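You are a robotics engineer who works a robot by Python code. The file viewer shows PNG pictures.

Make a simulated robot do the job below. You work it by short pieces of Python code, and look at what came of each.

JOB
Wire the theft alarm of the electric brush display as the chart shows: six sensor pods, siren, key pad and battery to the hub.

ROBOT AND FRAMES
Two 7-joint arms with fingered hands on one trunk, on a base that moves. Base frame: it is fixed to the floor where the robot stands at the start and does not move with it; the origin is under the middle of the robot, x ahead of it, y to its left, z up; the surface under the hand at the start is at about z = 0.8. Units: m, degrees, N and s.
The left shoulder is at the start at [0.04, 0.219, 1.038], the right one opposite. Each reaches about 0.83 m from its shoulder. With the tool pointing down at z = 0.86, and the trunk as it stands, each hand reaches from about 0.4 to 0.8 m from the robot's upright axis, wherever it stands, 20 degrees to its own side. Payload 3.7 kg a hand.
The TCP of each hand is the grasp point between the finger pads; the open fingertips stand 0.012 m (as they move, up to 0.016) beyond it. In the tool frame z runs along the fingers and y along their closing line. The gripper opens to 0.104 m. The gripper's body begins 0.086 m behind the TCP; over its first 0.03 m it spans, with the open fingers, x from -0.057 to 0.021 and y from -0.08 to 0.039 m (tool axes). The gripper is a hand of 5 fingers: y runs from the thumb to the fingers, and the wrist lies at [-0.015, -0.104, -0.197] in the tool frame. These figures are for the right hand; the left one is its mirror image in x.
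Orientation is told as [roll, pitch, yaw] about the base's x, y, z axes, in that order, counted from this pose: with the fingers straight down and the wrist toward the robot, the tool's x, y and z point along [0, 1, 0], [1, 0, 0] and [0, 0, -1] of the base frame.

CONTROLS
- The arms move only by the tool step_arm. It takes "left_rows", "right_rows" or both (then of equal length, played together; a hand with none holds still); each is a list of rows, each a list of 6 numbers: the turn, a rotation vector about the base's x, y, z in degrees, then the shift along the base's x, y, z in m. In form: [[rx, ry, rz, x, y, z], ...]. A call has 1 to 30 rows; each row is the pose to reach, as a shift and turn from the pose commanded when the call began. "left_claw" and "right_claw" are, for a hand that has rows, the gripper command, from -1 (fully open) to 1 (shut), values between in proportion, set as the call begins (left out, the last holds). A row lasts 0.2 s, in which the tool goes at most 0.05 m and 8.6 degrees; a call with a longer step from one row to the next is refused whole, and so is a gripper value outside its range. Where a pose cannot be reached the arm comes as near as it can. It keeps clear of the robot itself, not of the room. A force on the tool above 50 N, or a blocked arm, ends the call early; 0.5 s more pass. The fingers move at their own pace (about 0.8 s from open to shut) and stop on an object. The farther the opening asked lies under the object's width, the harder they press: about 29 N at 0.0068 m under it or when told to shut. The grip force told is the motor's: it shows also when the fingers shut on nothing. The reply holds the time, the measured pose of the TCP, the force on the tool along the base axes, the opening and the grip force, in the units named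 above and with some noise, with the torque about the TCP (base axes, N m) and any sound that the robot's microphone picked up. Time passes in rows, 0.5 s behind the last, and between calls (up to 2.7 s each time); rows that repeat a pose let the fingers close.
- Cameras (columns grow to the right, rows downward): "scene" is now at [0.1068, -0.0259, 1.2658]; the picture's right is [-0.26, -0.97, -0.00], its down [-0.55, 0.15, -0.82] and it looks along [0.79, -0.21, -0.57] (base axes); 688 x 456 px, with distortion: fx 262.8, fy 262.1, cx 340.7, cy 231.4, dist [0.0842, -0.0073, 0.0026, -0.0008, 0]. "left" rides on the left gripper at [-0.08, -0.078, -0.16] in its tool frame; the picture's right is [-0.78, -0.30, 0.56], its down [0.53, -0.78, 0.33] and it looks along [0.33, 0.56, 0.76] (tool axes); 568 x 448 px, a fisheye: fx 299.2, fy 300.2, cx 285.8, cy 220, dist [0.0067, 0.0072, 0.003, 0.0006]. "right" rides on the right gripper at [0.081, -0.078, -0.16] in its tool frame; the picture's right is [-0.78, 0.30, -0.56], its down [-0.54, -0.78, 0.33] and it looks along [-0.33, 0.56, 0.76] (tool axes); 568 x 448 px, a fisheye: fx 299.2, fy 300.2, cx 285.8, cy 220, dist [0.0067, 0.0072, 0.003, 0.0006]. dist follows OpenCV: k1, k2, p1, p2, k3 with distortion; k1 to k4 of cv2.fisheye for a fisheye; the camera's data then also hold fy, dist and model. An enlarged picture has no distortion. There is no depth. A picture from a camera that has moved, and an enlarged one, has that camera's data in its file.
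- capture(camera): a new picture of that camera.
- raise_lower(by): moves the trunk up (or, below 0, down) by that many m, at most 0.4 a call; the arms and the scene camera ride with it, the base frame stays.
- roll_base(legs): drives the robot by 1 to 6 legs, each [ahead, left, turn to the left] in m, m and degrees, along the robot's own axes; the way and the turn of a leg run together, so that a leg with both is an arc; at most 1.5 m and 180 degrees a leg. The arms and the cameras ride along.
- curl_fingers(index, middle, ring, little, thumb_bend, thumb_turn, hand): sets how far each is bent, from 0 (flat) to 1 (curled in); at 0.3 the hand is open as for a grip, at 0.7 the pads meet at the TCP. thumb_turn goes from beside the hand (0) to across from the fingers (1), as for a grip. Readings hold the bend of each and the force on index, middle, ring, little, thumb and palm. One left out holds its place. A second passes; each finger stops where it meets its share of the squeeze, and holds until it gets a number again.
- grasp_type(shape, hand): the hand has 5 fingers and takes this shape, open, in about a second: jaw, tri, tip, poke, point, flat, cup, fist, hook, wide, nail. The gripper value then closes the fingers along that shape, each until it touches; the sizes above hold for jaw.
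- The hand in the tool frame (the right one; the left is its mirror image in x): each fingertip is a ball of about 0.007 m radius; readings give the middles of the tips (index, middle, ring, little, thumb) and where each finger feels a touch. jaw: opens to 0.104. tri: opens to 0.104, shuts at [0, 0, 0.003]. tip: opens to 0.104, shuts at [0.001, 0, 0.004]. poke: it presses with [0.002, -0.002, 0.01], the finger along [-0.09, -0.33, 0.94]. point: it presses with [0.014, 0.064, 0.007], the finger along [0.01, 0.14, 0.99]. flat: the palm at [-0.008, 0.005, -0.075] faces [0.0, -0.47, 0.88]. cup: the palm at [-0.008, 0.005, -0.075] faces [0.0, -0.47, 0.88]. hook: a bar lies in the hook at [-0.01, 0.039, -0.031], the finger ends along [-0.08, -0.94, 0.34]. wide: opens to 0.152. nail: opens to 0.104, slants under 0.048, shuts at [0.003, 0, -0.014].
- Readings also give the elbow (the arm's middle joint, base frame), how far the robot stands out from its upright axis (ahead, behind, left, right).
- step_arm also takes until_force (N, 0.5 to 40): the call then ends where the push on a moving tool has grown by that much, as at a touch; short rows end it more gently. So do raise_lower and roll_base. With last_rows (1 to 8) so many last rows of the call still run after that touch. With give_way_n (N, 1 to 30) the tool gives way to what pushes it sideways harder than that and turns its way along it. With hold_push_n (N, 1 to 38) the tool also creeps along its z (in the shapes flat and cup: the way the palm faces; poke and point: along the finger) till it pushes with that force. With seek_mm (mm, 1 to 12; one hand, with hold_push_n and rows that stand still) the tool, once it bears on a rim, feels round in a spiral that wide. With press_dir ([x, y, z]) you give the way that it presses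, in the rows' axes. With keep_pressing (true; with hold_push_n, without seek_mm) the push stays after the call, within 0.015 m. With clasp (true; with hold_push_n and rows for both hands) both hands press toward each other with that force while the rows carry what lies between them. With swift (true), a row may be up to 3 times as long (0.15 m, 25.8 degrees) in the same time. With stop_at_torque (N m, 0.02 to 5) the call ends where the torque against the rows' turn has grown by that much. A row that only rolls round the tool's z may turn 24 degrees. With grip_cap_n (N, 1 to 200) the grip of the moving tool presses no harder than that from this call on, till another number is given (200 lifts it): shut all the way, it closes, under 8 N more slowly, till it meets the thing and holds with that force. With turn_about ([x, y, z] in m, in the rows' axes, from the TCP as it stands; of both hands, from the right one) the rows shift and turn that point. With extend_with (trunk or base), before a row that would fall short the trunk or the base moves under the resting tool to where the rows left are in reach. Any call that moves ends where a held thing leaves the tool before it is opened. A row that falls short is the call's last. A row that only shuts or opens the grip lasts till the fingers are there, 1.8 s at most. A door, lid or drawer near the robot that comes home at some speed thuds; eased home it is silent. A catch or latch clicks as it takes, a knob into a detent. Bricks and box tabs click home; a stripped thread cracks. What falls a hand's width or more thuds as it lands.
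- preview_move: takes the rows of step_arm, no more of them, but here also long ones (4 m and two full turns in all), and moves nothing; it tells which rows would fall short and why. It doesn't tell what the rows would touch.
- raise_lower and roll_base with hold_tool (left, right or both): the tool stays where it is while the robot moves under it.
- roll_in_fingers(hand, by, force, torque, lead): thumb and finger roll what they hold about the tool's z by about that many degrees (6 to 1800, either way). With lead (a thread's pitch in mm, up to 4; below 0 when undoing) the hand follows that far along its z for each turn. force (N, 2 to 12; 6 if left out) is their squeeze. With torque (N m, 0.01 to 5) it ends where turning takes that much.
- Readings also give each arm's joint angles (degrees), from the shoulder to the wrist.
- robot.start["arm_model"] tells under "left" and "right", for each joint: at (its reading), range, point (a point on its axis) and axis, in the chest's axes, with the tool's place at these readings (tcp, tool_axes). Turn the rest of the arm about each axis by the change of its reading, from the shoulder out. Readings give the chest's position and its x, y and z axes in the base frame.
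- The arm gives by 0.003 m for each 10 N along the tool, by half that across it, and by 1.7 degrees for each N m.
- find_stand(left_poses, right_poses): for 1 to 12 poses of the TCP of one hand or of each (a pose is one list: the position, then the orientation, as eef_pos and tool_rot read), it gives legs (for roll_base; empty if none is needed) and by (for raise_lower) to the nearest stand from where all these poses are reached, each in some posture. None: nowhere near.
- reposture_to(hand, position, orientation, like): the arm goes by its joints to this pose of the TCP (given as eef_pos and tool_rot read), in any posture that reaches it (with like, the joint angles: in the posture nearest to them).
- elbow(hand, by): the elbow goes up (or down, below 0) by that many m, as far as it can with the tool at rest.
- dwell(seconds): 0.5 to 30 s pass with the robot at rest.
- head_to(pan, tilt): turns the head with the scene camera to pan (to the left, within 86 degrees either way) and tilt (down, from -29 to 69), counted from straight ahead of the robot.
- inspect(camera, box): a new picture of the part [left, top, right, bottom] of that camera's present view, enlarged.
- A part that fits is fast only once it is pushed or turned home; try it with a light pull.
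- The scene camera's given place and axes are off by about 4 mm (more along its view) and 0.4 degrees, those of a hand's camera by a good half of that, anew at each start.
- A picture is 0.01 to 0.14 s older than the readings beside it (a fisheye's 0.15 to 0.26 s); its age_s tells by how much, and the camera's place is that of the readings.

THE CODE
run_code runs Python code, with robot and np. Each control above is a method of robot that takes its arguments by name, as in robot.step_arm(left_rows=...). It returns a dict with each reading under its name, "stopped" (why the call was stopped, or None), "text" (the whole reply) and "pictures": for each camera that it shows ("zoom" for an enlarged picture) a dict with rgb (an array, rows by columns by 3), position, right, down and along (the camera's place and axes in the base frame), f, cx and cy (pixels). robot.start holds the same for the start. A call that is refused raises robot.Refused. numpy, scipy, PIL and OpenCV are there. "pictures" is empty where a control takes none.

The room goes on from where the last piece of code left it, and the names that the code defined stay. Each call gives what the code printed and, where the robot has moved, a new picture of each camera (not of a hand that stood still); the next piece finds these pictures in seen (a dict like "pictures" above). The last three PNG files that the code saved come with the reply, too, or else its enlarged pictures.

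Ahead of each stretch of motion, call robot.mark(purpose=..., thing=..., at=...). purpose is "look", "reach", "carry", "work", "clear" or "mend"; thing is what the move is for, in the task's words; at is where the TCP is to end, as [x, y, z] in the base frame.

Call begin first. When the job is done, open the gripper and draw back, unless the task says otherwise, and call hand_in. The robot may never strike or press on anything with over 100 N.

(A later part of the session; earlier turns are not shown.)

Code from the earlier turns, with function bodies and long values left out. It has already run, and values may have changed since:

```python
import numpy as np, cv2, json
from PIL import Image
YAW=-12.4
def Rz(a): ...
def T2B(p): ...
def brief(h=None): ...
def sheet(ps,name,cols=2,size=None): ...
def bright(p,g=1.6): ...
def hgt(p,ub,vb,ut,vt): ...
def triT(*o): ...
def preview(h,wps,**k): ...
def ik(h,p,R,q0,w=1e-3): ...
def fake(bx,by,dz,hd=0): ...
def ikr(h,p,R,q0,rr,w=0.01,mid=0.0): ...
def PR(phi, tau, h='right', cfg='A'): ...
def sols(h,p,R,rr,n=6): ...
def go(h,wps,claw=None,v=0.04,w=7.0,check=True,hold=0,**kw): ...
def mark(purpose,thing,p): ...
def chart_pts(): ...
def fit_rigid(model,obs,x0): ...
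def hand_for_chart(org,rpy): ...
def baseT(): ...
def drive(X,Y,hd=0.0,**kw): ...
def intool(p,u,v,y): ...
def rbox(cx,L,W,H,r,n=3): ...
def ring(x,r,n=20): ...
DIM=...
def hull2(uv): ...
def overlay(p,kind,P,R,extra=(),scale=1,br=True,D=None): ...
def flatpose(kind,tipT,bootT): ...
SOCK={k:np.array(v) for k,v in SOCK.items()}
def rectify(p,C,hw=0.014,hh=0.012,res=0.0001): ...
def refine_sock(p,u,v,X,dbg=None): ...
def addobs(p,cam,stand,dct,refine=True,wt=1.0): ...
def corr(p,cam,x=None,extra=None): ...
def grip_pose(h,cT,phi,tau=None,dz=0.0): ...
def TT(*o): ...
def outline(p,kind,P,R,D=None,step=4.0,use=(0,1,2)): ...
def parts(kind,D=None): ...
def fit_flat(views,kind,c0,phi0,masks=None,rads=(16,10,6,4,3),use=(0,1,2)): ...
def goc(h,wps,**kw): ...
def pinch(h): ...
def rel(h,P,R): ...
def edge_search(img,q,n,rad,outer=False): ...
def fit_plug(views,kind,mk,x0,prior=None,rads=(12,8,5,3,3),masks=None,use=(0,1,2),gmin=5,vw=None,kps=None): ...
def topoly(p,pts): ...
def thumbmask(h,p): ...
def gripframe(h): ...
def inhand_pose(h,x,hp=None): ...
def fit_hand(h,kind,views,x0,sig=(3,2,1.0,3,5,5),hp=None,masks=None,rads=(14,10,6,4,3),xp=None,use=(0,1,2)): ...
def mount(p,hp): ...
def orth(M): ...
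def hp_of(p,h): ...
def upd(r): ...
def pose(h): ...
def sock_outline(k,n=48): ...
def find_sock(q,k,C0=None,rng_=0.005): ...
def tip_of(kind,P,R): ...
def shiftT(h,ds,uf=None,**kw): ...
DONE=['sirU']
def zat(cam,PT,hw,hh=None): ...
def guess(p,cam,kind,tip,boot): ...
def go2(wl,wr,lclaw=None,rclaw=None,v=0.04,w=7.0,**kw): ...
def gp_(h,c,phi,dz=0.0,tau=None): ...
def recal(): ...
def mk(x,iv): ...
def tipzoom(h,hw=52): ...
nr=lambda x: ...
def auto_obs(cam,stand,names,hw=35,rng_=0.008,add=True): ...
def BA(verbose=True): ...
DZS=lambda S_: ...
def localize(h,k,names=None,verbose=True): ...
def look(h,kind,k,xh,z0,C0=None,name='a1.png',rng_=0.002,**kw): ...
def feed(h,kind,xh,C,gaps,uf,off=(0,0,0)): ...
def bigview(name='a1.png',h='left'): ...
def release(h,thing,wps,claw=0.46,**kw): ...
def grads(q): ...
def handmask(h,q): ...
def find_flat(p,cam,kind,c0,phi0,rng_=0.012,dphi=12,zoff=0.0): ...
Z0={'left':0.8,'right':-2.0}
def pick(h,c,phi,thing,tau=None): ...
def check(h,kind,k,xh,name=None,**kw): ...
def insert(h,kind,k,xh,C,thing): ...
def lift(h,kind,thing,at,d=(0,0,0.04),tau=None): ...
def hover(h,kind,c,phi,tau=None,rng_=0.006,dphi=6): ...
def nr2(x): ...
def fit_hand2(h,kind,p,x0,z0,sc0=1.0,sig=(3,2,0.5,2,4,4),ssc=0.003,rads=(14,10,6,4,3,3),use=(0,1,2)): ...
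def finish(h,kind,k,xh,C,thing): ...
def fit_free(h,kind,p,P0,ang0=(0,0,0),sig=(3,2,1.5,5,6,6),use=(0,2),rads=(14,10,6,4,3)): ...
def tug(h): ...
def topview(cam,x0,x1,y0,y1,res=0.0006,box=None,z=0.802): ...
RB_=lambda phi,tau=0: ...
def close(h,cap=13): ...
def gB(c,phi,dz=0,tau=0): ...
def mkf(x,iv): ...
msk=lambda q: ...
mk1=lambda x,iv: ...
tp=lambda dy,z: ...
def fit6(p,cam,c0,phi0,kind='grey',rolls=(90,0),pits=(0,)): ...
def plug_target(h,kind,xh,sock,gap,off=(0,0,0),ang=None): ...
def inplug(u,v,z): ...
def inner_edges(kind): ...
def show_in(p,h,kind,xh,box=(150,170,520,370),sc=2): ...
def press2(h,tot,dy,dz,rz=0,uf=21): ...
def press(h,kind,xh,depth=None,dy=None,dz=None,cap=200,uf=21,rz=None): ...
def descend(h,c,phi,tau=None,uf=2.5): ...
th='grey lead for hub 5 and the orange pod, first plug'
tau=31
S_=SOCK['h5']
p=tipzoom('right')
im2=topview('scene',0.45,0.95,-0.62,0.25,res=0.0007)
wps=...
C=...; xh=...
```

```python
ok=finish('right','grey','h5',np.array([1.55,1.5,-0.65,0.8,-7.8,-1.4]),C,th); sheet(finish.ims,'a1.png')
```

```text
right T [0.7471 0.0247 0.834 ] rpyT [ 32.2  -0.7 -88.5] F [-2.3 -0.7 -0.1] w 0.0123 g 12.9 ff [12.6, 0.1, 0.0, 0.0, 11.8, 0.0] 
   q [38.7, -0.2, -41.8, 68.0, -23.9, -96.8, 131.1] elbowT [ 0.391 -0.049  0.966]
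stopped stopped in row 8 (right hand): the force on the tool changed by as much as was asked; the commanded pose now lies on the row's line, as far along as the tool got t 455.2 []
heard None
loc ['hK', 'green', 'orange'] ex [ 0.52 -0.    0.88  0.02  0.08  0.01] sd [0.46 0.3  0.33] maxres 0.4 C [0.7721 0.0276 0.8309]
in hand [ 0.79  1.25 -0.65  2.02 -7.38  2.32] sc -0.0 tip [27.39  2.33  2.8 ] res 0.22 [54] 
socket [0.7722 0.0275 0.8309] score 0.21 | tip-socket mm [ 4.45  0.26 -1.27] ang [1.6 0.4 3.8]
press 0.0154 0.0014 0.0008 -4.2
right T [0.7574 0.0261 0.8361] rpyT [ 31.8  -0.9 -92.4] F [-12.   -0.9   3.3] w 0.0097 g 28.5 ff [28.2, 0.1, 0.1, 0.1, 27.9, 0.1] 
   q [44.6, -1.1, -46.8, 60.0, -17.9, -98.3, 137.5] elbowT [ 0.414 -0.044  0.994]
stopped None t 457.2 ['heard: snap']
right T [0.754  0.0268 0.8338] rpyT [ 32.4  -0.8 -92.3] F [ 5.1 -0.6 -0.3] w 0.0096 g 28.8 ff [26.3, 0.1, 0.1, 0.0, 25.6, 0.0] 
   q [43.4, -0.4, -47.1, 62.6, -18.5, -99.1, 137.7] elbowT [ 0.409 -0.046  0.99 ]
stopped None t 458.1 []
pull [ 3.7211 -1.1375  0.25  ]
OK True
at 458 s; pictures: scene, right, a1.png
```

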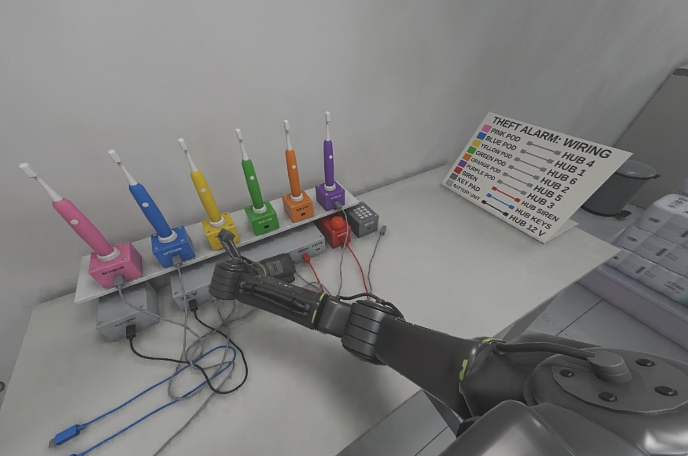

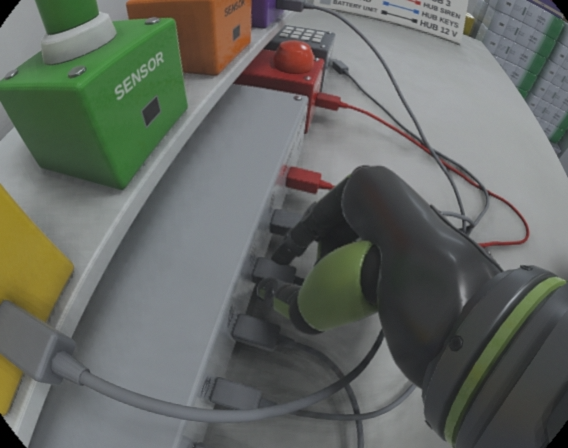

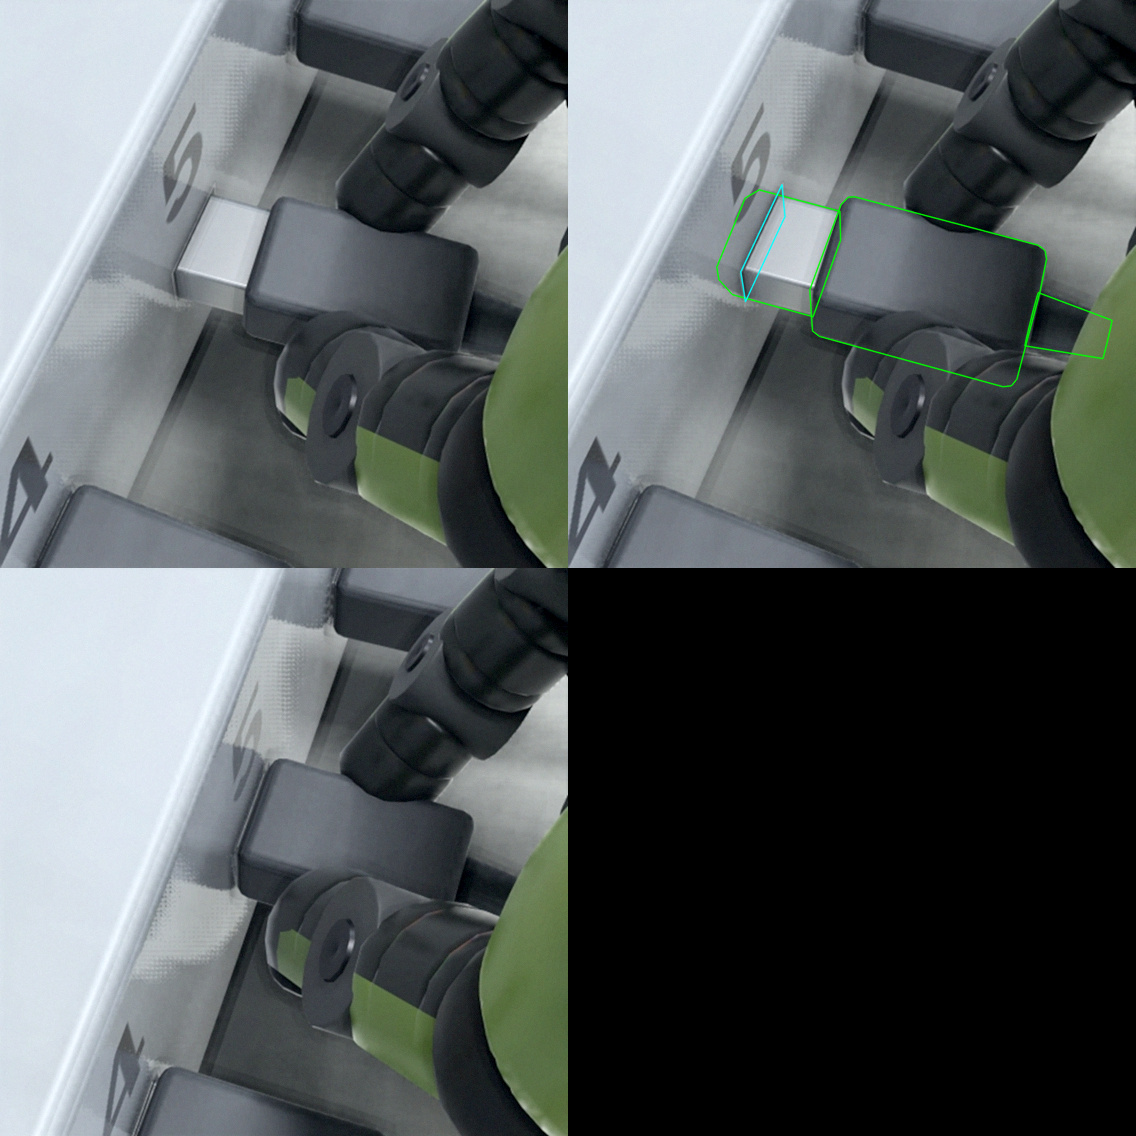

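```python
x0=np.array([0,0,-2,0,0,0])
for yb in (0.22,0.26,0.30,0.34):
    rr=fake(0.14,yb,0.16); out=[]
    for nm,ps in (('LF',gp_('right',[0.44,0.435],120,0)),('green',plug_target('right','grey',x0,SOCK['green'],-0.02)),('bl_far',gp_('right',[0.615,0.468],90,0)),('bl_near',gp_('right',[0.567,0.466],90,0))):
        s=sols('right',*ps,rr); out.append((nm,[(q.round().astype(int).tolist(),round(m)) for q,m in s][:1]))
    print(yb,*out,sep='\n   ')
```

```text
0.22
   ('LF', [([23, 5, -67, 98, 25, -50, 54], 27)])
   ('green', [([46, -1, -23, 69, -32, -91, 117], 21)])
   ('bl_far', [([37, -8, -66, 70, 4, -46, 88], 14)])
   ('bl_near', [([29, -7, -64, 80, -3, -52, 87], 15)])
0.26
   ('LF', [([23, 12, -66, 104, 28, -49, 53], 34)])
   ('green', [([44, 2, -18, 72, -32, -88, 112], 24)])
   ('bl_far', [([33, -3, -62, 78, 6, -48, 82], 19)])
   ('bl_near', [([26, -1, -61, 87, -1, -53, 83], 21)])
0.3
   ('LF', [([16, 16, -58, 109, 32, -51, 44], 34)])
   ('green', [([43, 4, -13, 73, -32, -85, 108], 26)])
   ('bl_far', [([31, 3, -59, 84, 9, -49, 79], 25)])
   ('bl_near', [([22, 4, -58, 94, 2, -53, 78], 26)])
0.34
   ('LF', [([14, 22, -54, 113, 37, -51, 40], 30)])
   ('green', [([42, 5, -7, 74, -31, -82, 103], 27)])
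   ('bl_far', [([27, 8, -54, 90, 12, -49, 73], 30)])
   ('bl_near', [([20, 10, -55, 99, 6, -53, 75], 32)])
at 458 s; pictures: none, as the robot has not moved
```

```python
w0=release('right',th,None); Z0['right']=-2.0
go('right',w0+[gp_('right',[0.63,0.035],25,0.13),gp_('right',[0.53,0.14],85,0.13)]); brief('right')
th='grey lead for hub 2 and the green pod, second plug'
mark('reach',th,gp_('right',[0.44,0.435],120,0)[0])
drive(0.14,0.28)
o1=zat('right',[0.44,0.435,0.806],35); o2=zat('right',[0.59,0.466,0.806],35); l1=zat('left',[0.59,0.466,0.806],40); l2=zat('left',[0.60,0.26,0.803],70)
sheet([bright(o1),bright(o2),bright(l1),bright(l2)],'a1.png')
```

```text
right T [0.53   0.1357 0.9406] rpyT [39.7  0.4 -5.6] F [-0.6  0.5 -0.2] w 0.0303 g 0.1 ff [0.1, 0.0, 0.0, 0.1, 0.0, 0.0] 
   q [30.9, 40.3, -55.9, 135.2, 19.4, -68.8, 93.8] elbowT [ 0.32  -0.257  0.997]
stopped None t 463.5 []
base [0.1396 0.2784 0.    ] None
at 465 s; pictures: scene, right, left, a1.png
```

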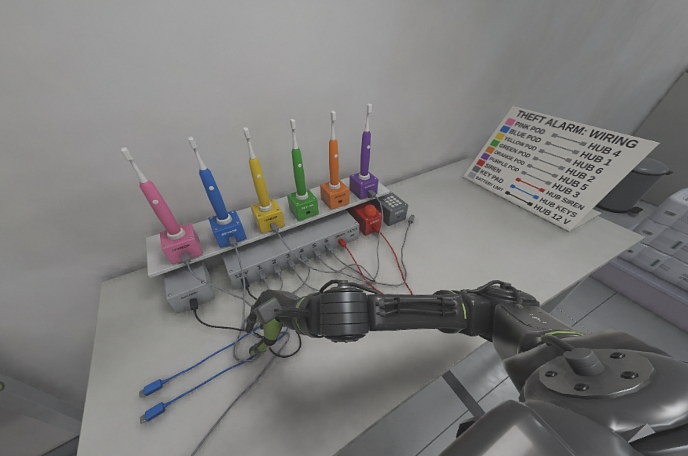

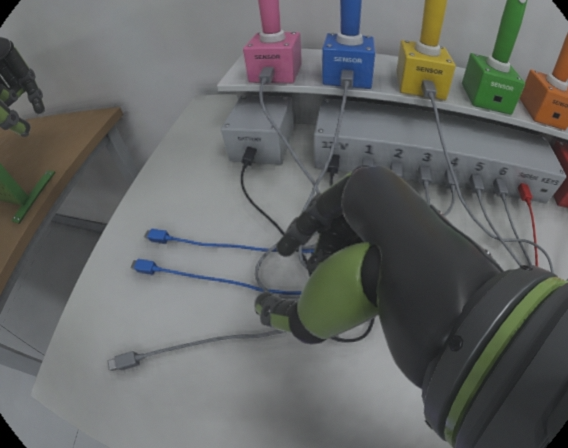

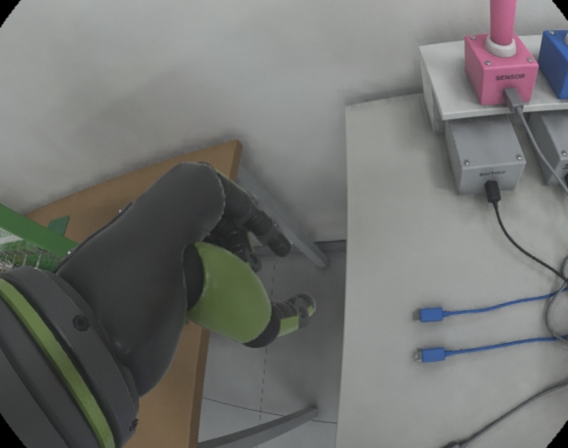

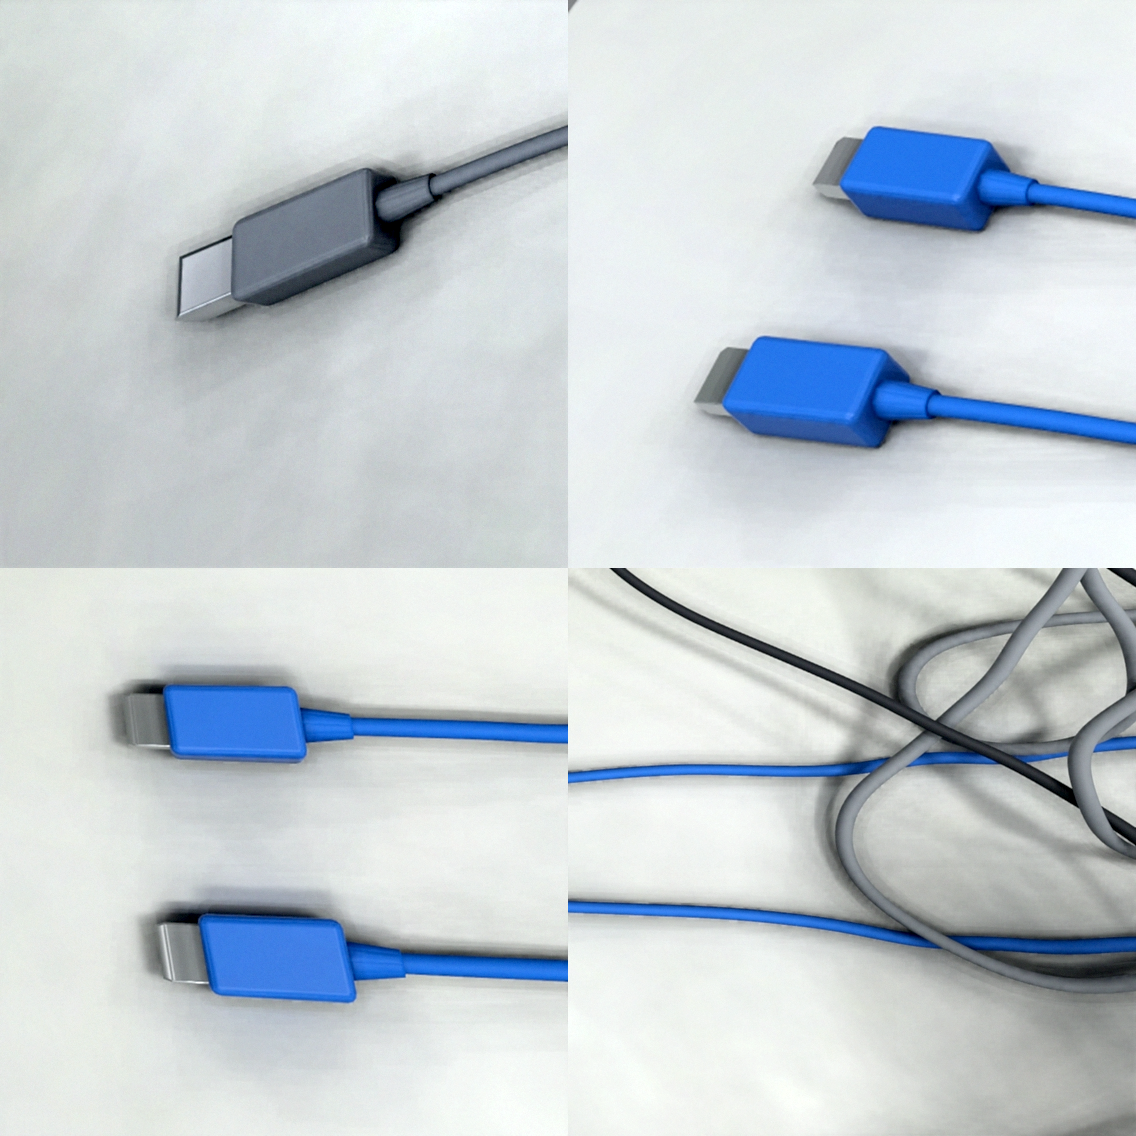

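```python
BLV=[(o2,'right'),(l1,'left'),(zat('scene',[0.59,0.466,0.806],36,28),'scene')]
c,phi=guess(o1,'right','grey',(180,290),(433,185)); c,phi=find_flat(o1,'right','grey',c,phi,rng_=0.004,dphi=6)
go('right',[gp_('right',c,phi,0.06),gp_('right',c,phi,0.022)],hold=1); brief('right')
c,phi=hover('right','grey',c,phi); ims=[find_flat.im]; S_=SOCK['green']
if find_flat.sc>0.2 and pick('right',c-Rz(phi)@[0.001,0,0],phi,th):
    xh=lift('right','grey',th,T2B([0.81,S_[1],0.942]),d=(0.02,-0.04,0.06)); ims.append(lift.im)
sheet(ims,'a1.png')
```

```text
flat [0.4425 0.4368 0.806 ] 123.6 score 0.46
right T [0.4437 0.4355 0.8331] rpyT [40.1  0.1 33.6] F [-0.6 -0.   0.1] w 0.0303 g 0.1 ff [0.0, 0.0, 0.0, 0.1, 0.1, 0.0] 
   q [37.2, 19.2, -78.5, 106.7, 33.5, -42.8, 63.1] elbowT [ 0.368 -0.026  0.966]
stopped None t 467.5 []
flat [0.4413 0.4371 0.806 ] 124.1 score 0.3
right T [0.4435 0.4325 0.8116] rpyT [40.1  0.2 34.1] F [-0.1 -0.7 -0.1] w 0.0228 g 8.7 ff [2.6, 0.0, 0.0, 0.0, 2.6, 0.1] 
   q [36.3, 19.2, -79.6, 103.1, 34.2, -39.1, 60.7] elbowT [ 0.363 -0.026  0.961]
stopped stopped in row 7 (right hand): the force on the tool changed by as much as was asked; the commanded pose now lies on the row's line, as far along as the tool got t 469.7 []
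pinch [0.4421 0.4347 0.8086] [[0.001, 0.0074, 0.0029], None, None, None, [0.0007, -0.009, 0.0014]]
closed w 0.0161 g 5.7 [3.5, 0.0, 0.0, 0.1, 3.5, 0.0] [[0.0015, 0.007, 0.0029], None, None, None, [0.0014, -0.0095, 0.0025]]
right T [0.4623 0.3934 0.8718] rpyT [40.1  0.2 34. ] F [ 0.3 -0.4  0.3] w 0.0158 g 5.3 ff [4.5, 0.1, 0.0, 0.0, 4.5, 0.1] 
   q [42.2, 26.6, -76.0, 113.3, 42.8, -44.4, 60.4] elbowT [ 0.383 -0.066  0.992]
stopped None t 472.1 []
in hand [ 1.75  0.64 -1.83  0.78 -0.4   1.95] sc 0.14 tip [28.58  1.55 -1.64] res 0.17 [128]
at 472 s; pictures: scene, right, a1.png
```

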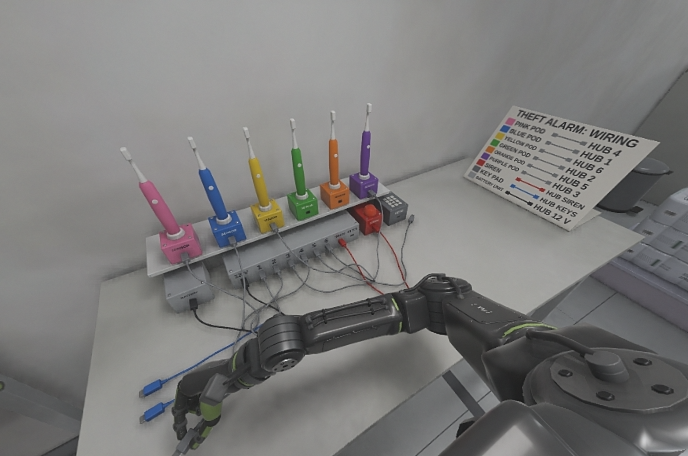

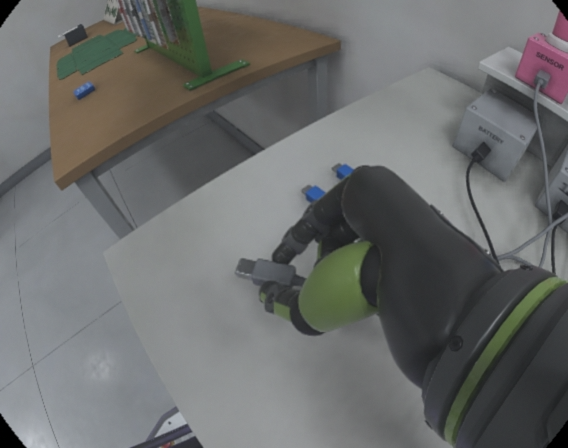

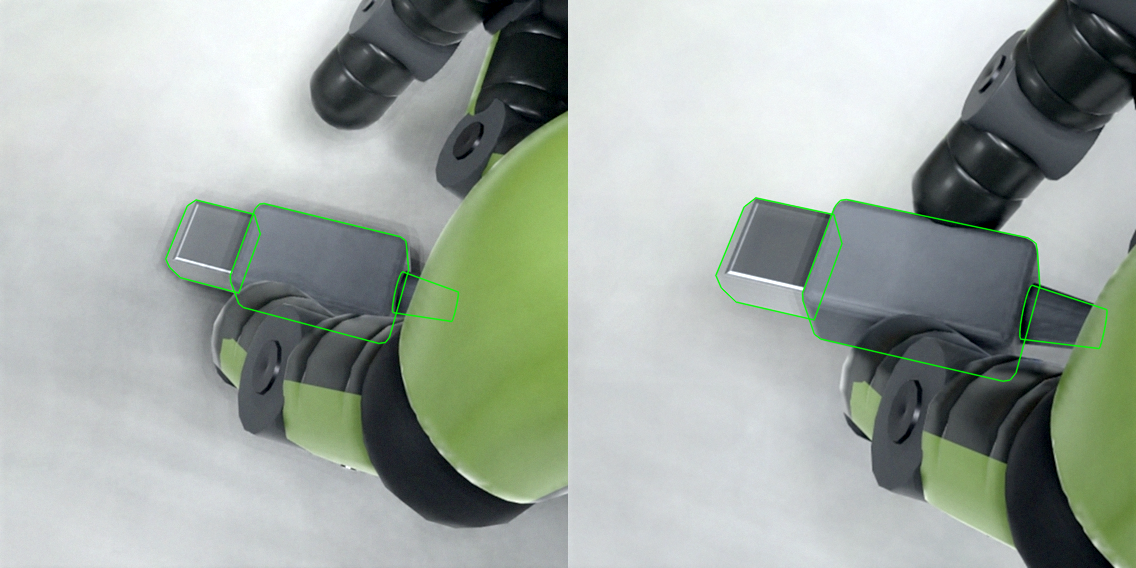

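```python
go('right',[gp_('right',[0.50,0.28],95,0.11),gp_('right',[0.57,0.10],50,0.14)],claw=1.0,grip_cap_n=200); brief('right')
p=tipzoom('right'); xh,im,_=fit_hand2('right','grey',p,xh,Z0['right'])
sheet([im,bright(zat('left',[0.60,0.26,0.803],90))],'a1.png')
```

```text
right T [0.5672 0.0982 0.9539] rpyT [ 39.9  -0.3 -39.9] F [-0.6 -0.1  0. ] w 0.0129 g 13.3 ff [12.4, 0.1, 0.1, 0.1, 12.3, 0.1] 
   q [20.1, 54.8, -41.6, 140.7, 9.4, -80.1, 116.4] elbowT [ 0.263 -0.191  1.031]
stopped None t 475.9 []
in hand [ 2.1   0.92 -1.32  2.63 -0.81 -1.42] sc 0.14 tip [28.94  0.25 -0.94] res 0.23 [120]
at 476 s; pictures: scene, right, a1.png
```

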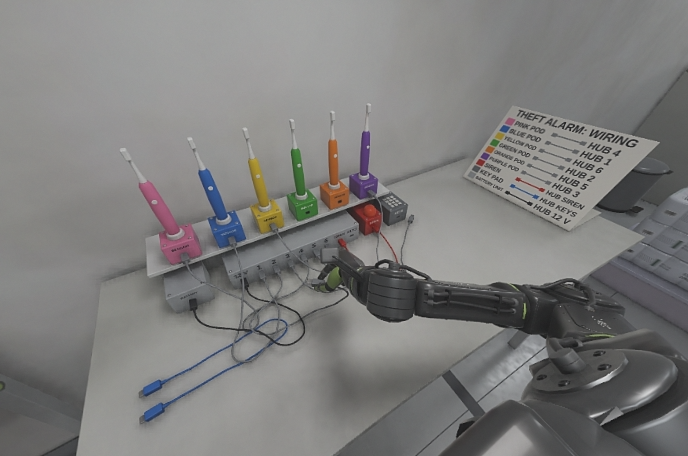

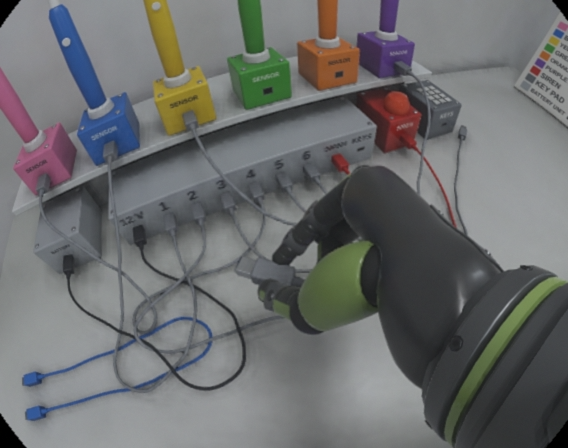

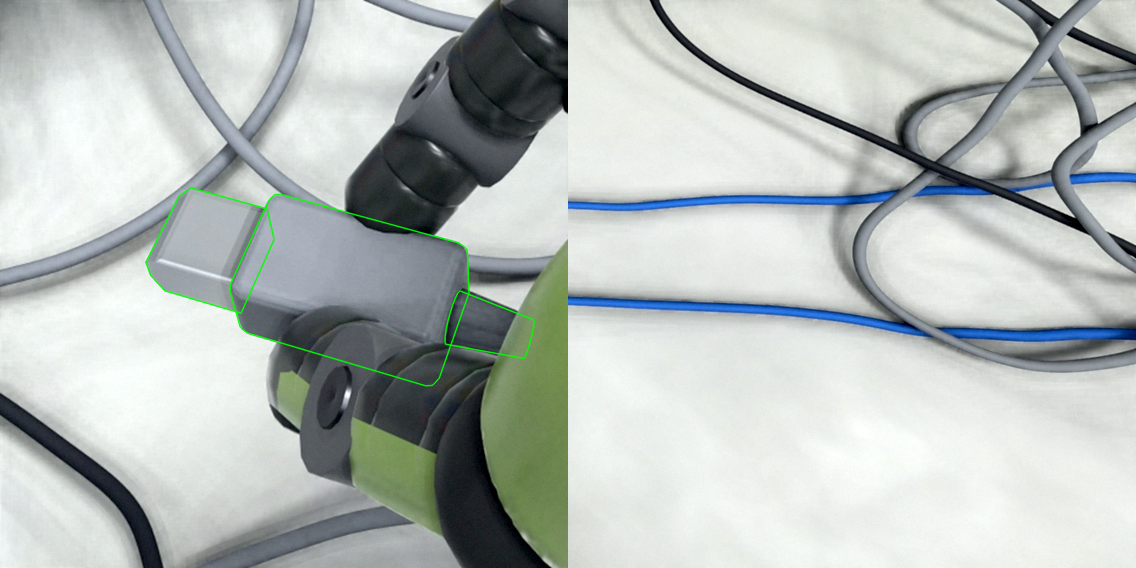

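```python
xh[3]*=0.3; Z0['right']=-1.5
go('right',[plug_target('right','grey',xh,S_,0.10,off=(0,0.015,0.008),ang=(0,0,15)),plug_target('right','grey',xh,S_,0.035),plug_target('right','grey',xh,S_,0.008)],hold=2); brief('right')
xh0=xh.copy(); xh,C=check('right','grey','green',xh,name=None)
sheet(look.ims+[show_in(look.p,'right','grey',xh,box=(130,160,500,380),sc=1.5)],'a1.png')
```

```text
right T [0.7904 0.0138 0.9408] rpyT [ 39.3  -0.9 -88.7] F [0.3 0.4 0.7] w 0.0129 g 13.4 ff [11.9, 0.0, 0.1, 0.0, 12.1, 0.1] 
   q [47.9, 21.7, -43.3, 82.0, -7.1, -96.8, 128.0] elbowT [ 0.411 -0.045  1.017]
stopped None t 478.7 []
loc ['green', 'orange'] ex [ 0.32  0.2   0.28 -0.01 -0.01  0.01] sd [0.55 0.32 0.68] maxres 0.1 C [0.8271 0.0145 0.9384]
in hand [ 2.67  1.18 -1.3   3.66 -5.12 -3.41] sc 0.16 tip [29.37 -0.41  1.1 ] res 0.18 [129] 
socket [0.8272 0.0145 0.9384] score 0.86 | tip-socket mm [-4.92 -0.51 -0.22] ang [ 2.7 -4.5 -2.1]
at 480 s; pictures: scene, right, a1.png
```

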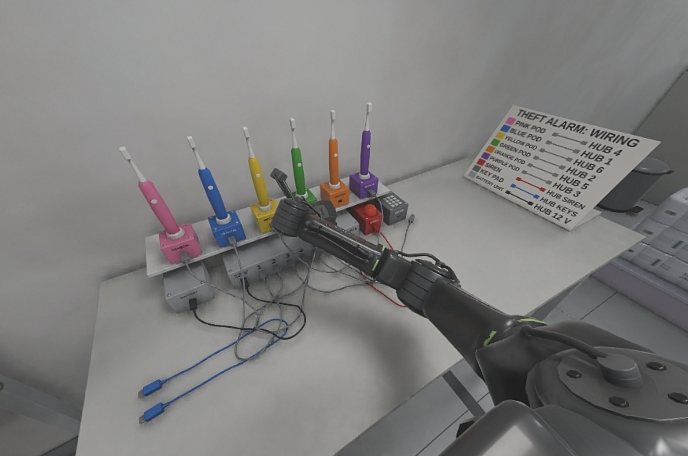

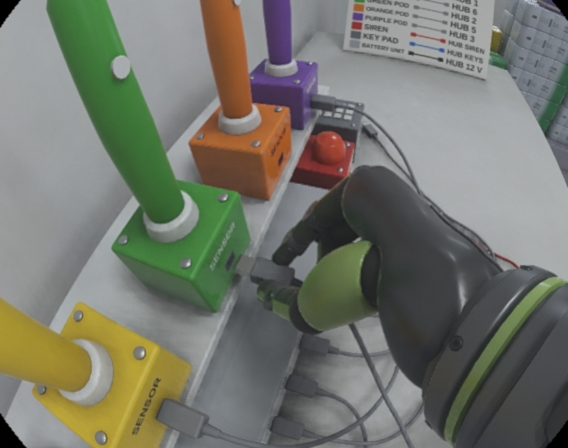

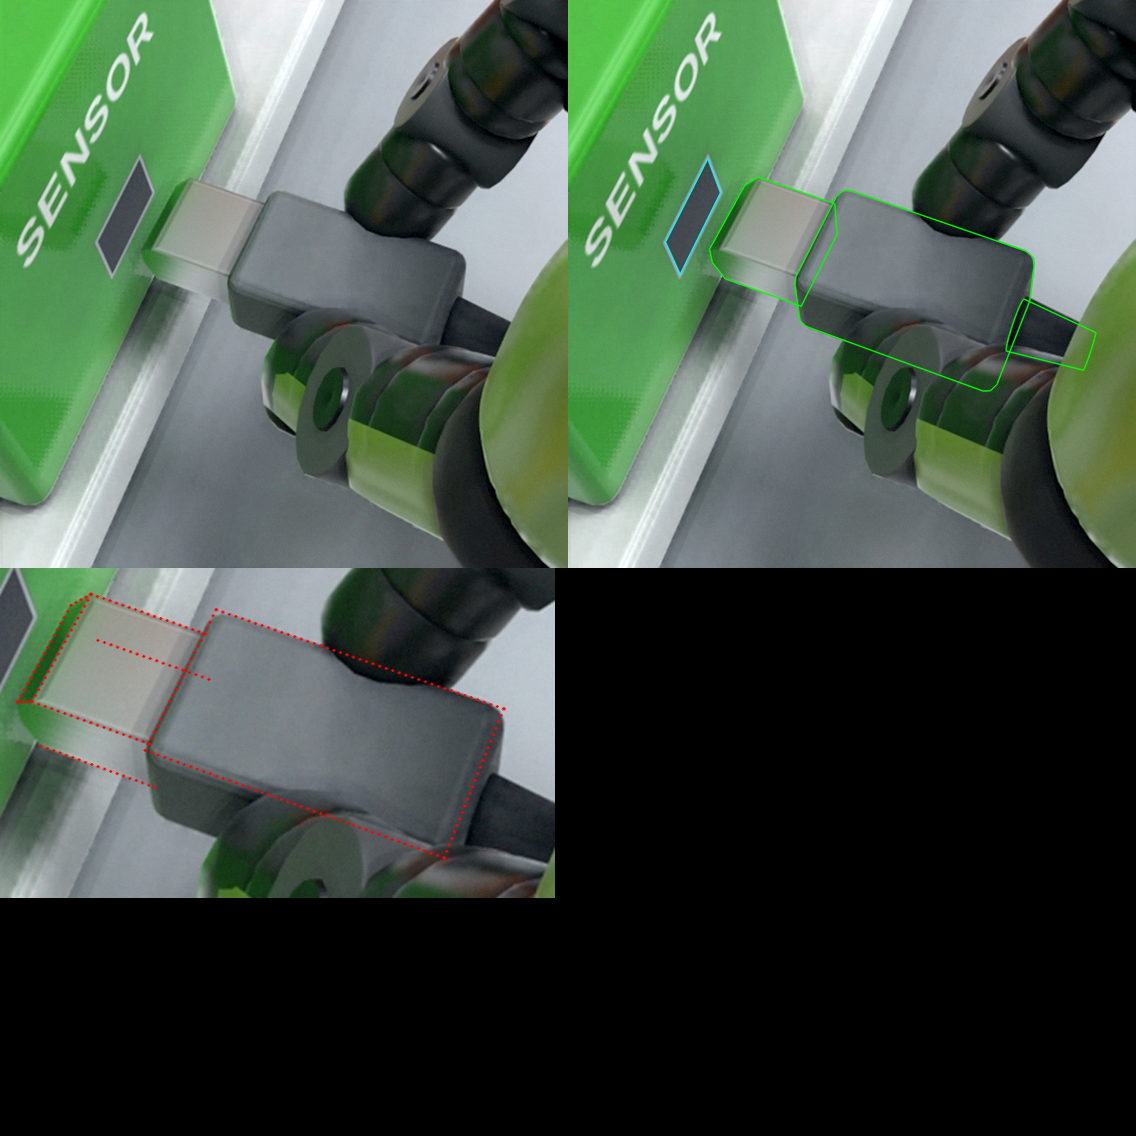

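```python
xh[3]*=0.6; ANG=[0,0,-1.5]
ok=finish('right','grey','green',xh,C,th); ANG=[0,0,0]; sheet(finish.ims,'a1.png')
```

```text
right T [0.7999 0.0142 0.9426] rpyT [ 34.8  -1.6 -88.3] F [ 0.4 -1.8  0. ] w 0.0115 g 26.3 ff [23.6, 0.1, 0.1, 0.0, 22.3, 0.1] 
   q [51.8, 20.3, -44.5, 76.5, -4.2, -97.6, 124.5] elbowT [ 0.429 -0.037  1.03 ]
stopped stopped in row 7 (right hand): the force on the tool changed by as much as was asked; the commanded pose now lies on the row's line, as far along as the tool got t 482.2 []
heard None
loc ['orange'] ex [ 0.39 -0.59  0.67 -0.04 -0.01  0.01] sd [0.66 1.23 1.15] maxres 0.1 C [0.8268 0.0154 0.938 ]
in hand [ 1.81  0.56 -1.37  2.12 -4.26 -1.08] sc -0.05 tip [28.58  0.06  0.63] res 0.19 [57] 
socket [0.8269 0.0151 0.938 ] score 0.27 | tip-socket mm [ 3.83 -0.02 -0.65] ang [0.5 0.9 0.6]
press 0.016 0.0003 0.0002 -1.9
right T [0.8073 0.014  0.9445] rpyT [ 34.4  -1.7 -90.2] F [-14.7  -1.6   1.8] w 0.0113 g 29.4 ff [28.7, 0.0, 0.1, 0.1, 27.5, 0.0] 
   q [54.0, 17.6, -44.4, 70.6, -5.0, -96.8, 124.9] elbowT [ 0.44  -0.021  1.039]
stopped None t 484.4 []
OK False
at 485 s; pictures: scene, right, a1.png
```

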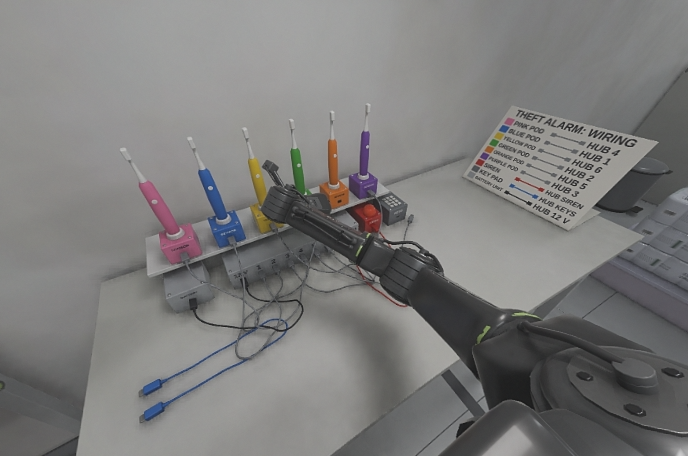

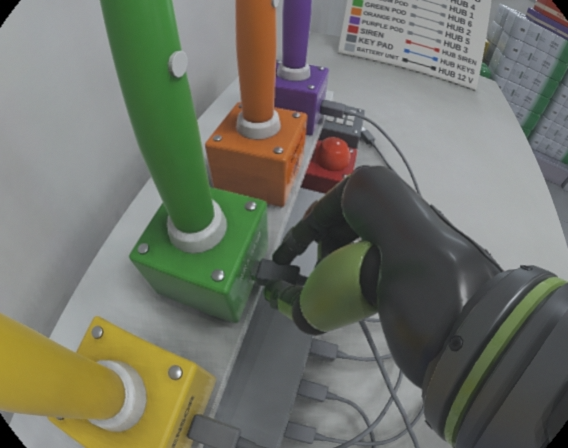

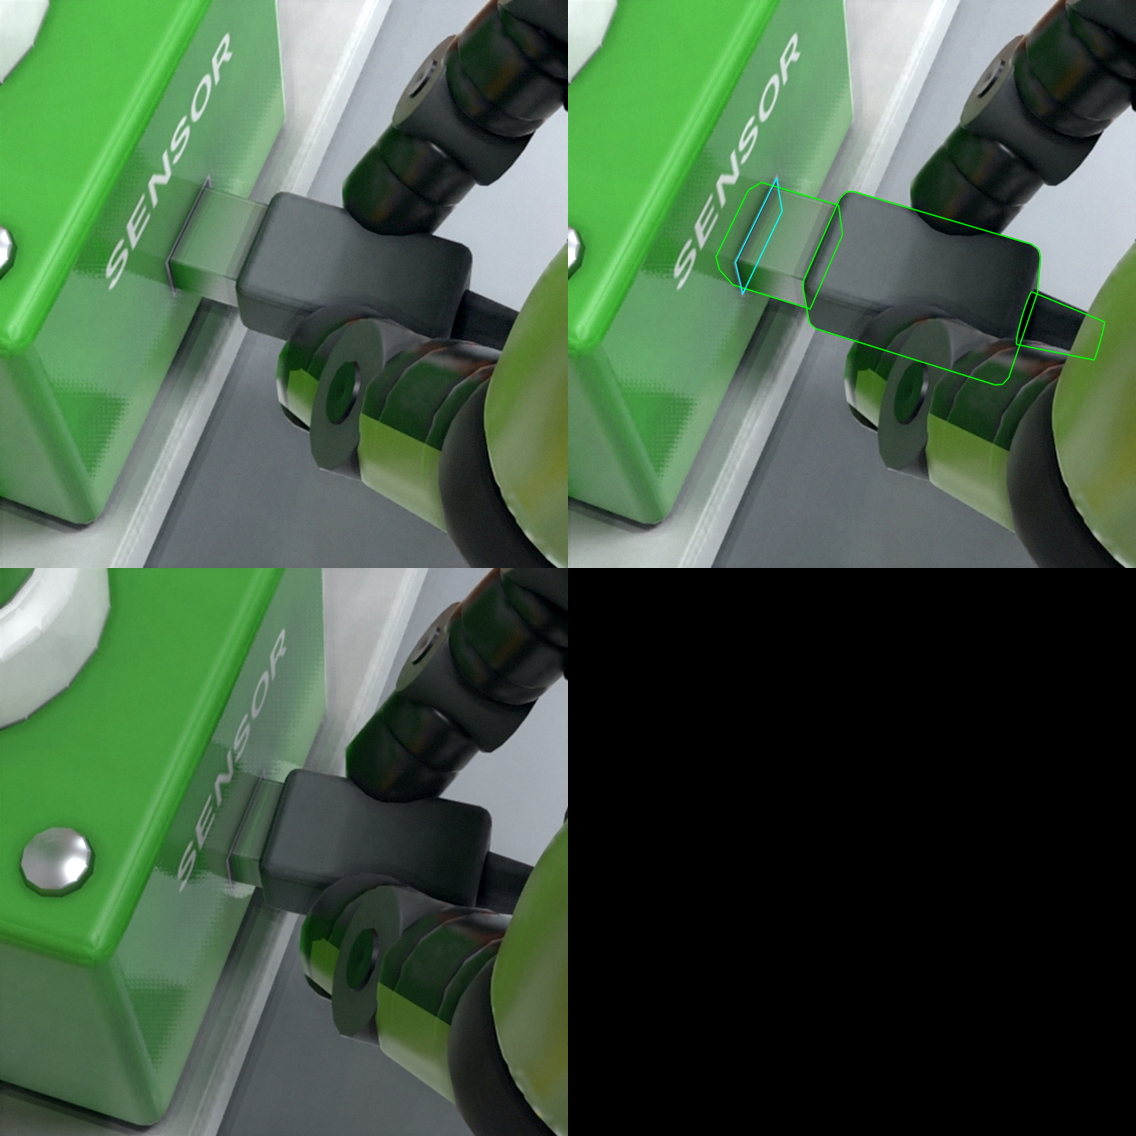

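```python
C=localize('right','green'); xh2,C=look('right','grey','green',[-1,0,-1.4,1,-3,4],-1.4,C0=C,rng_=0.0001,name='a1.png',use=(0,))
```

```text
loc ['orange'] ex [ 1.16 -0.41  0.45 -0.03 -0.04  0.04] sd [0.67 1.2  1.14] maxres 0.1 C [0.826  0.015  0.9382]
in hand [-0.98  0.11 -1.63  0.99 -3.19  3.44] sc -0.18 tip [25.78  1.71 -0.13] res 0.18 [47] 
socket [0.826  0.0149 0.9382] score 0.15 | tip-socket mm [9.22 0.56 0.23] ang [-0.3  2.5  3.2]
at 485 s; pictures: a1.png
```

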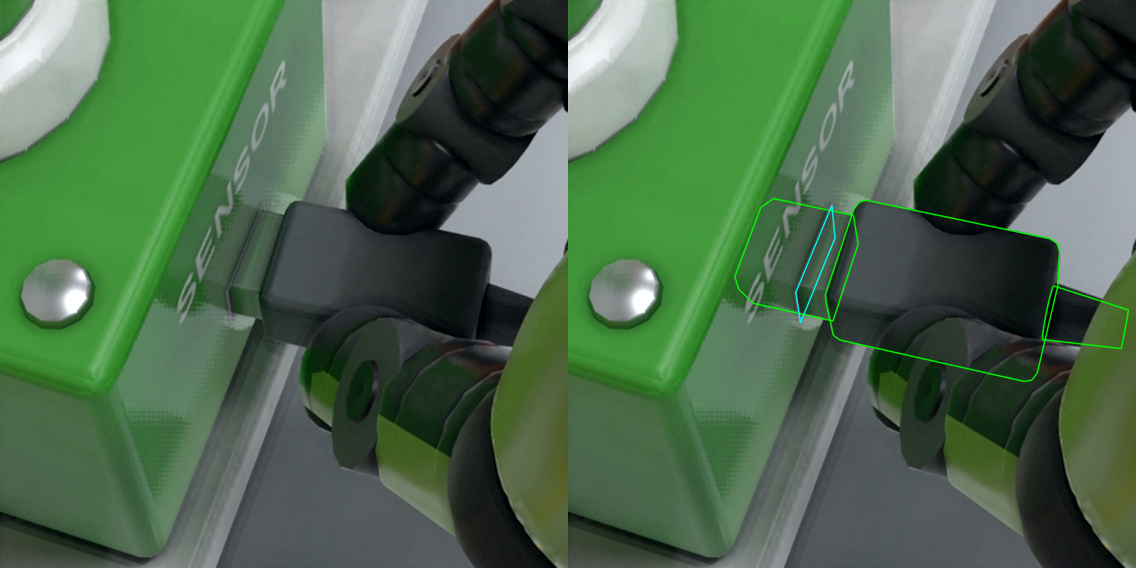

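```python
ok=False
if press2('right',0.0045,0.0012,-0.001,rz=-4,uf=9):
    ok=tug('right'); ims=[bright(tug.p)]
else: ims=[bright(press.p)]
print(ok); sheet(ims,'a1.png',cols=1)
if ok: DONE.append('green')
```

```text
right T [0.8122 0.0153 0.9448] rpyT [ 34.5  -2.  -94.4] F [-15.8  -2.8   1.8] w 0.0112 g 29.0 ff [28.8, 0.1, 0.0, 0.1, 27.0, 0.0] 
   q [55.7, 14.6, -44.4, 65.2, -6.9, -98.1, 127.4] elbowT [ 0.445 -0.005  1.043]
stopped None t 485.5 ['heard: snap']
right T [0.8097 0.0165 0.9435] rpyT [ 34.8  -2.  -94. ] F [ 3.  -0.9 -1.5] w 0.0111 g 29.1 ff [27.5, 0.0, 0.1, 0.0, 25.2, 0.0] 
   q [54.3, 15.8, -44.1, 69.1, -7.2, -99.4, 127.5] elbowT [ 0.441 -0.012  1.036]
stopped None t 486.3 []
pull [ 1.3426 -2.0085 -0.66  ]
right T [0.8095 0.0164 0.9435] rpyT [ 34.8  -2.  -93.9] F [ 3.4 -1.4 -0.4] w 0.0111 g 29.6 ff [27.0, 0.0, 0.0, 0.1, 25.4, 0.0] 
   q [54.3, 15.8, -44.1, 69.1, -7.2, -99.3, 127.5] elbowT [ 0.441 -0.012  1.036]
stopped None t 487.0 []
pull [ 3.1195 -1.8943 -1.32  ]
True
at 487 s; pictures: scene, right, a1.png
```

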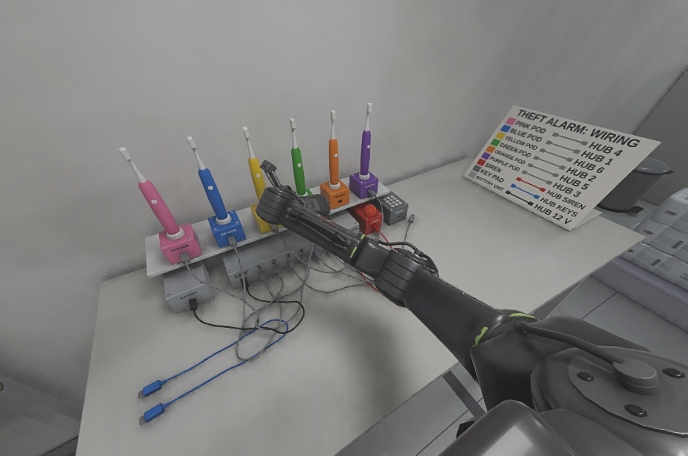

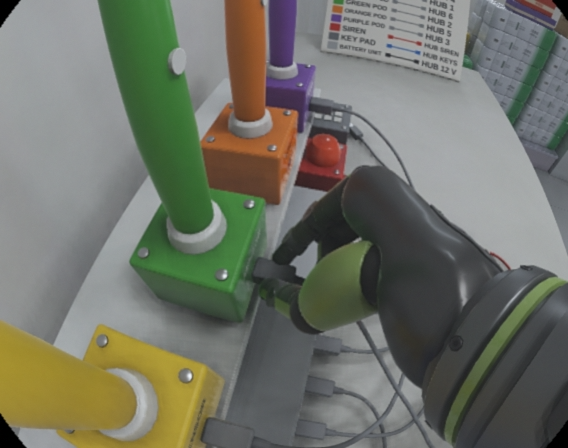

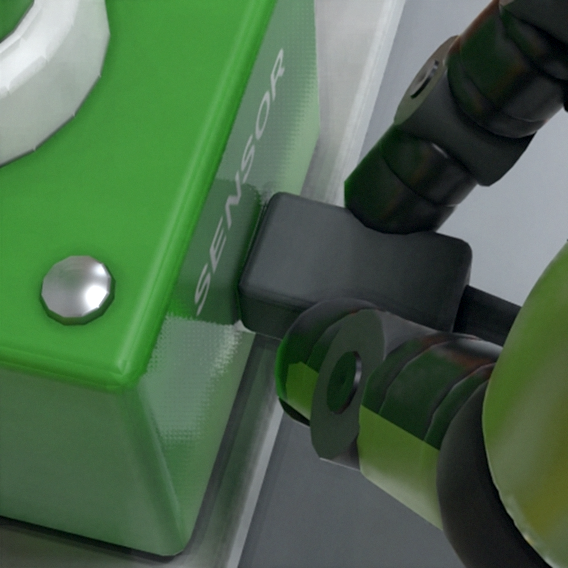

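```python
sb=zat('scene',[0.567,0.466,0.806],22,16); lb=zat('left',[0.567,0.466,0.806],28)
views=[corr(o2,'right'),corr(lb,'left'),corr(sb,'scene')]
def mkb(x,iv):
    D=dict(L=x[3]/1e3,W=x[4]/1e3,H=x[5]/1e3,tl=x[6]/1e3,tw=x[7]/1e3,th=x[8]/1e3,ch=x[9]/1e3,cl=x[10]/1e3,cw=x[11]/1e3)
    o=np.zeros(2) if iv==0 else x[12+2*(iv-1):14+2*(iv-1)]
    return T2B([(x[0]+o[0])/1e3,(x[1]+o[1])/1e3,0.7997+D['H']/2]),Rz(YAW+x[2]),D
DIM['blue']=dict(L=0.0277,W=0.016,H=0.0126,tl=0.008,tw=0.012,th=0.0045,ch=0.0012,cl=0.0016,cw=0.0006)
cs=[]
for p_,cam in ((o2,'right'),(lb,'left'),(sb,'scene')):
    cs.append(find_flat(p_,cam,'blue',[0.567,0.466],90,rng_=0.008,dphi=6))
x0=np.r_[cs[0][0][:2]*1e3,cs[0][1],27.7,16,12.6,8,12,4.5,1.2,1.6,0.6,(cs[1][0]-cs[0][0])[:2]*1e3,(cs[2][0]-cs[0][0])[:2]*1e3]
x,e,n=fit_plug(views,'blue',mkb,x0,prior=lambda x:(x[3:12]-x0[3:12])/np.array([2,2,2,2,1,1,.5,.5,.3]),rads=(10,6,4,3,3))
print(x.round(2),e,n)
sheet([overlay(v,'blue',*mkb(x,i)[:2],D=mkb(x,i)[2]) for i,v in enumerate(views)]+[bright(sb)],'a1.png')
```

```text
flat [0.5647 0.4648 0.806 ] 93.0 score 0.51
flat [0.5657 0.4632 0.806 ] 94.5 score 0.27
flat [0.5639 0.4582 0.806 ] 92.5 score 0.39
[564.41 465.25  93.43  28.34  16.09  13.33   7.61  12.18   5.72   0.92   1.51   0.69   0.91  -2.38  -0.76  -7.11] 0.18275406680996453 [133, 168, 146]
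at 487 s; pictures: a1.png
```

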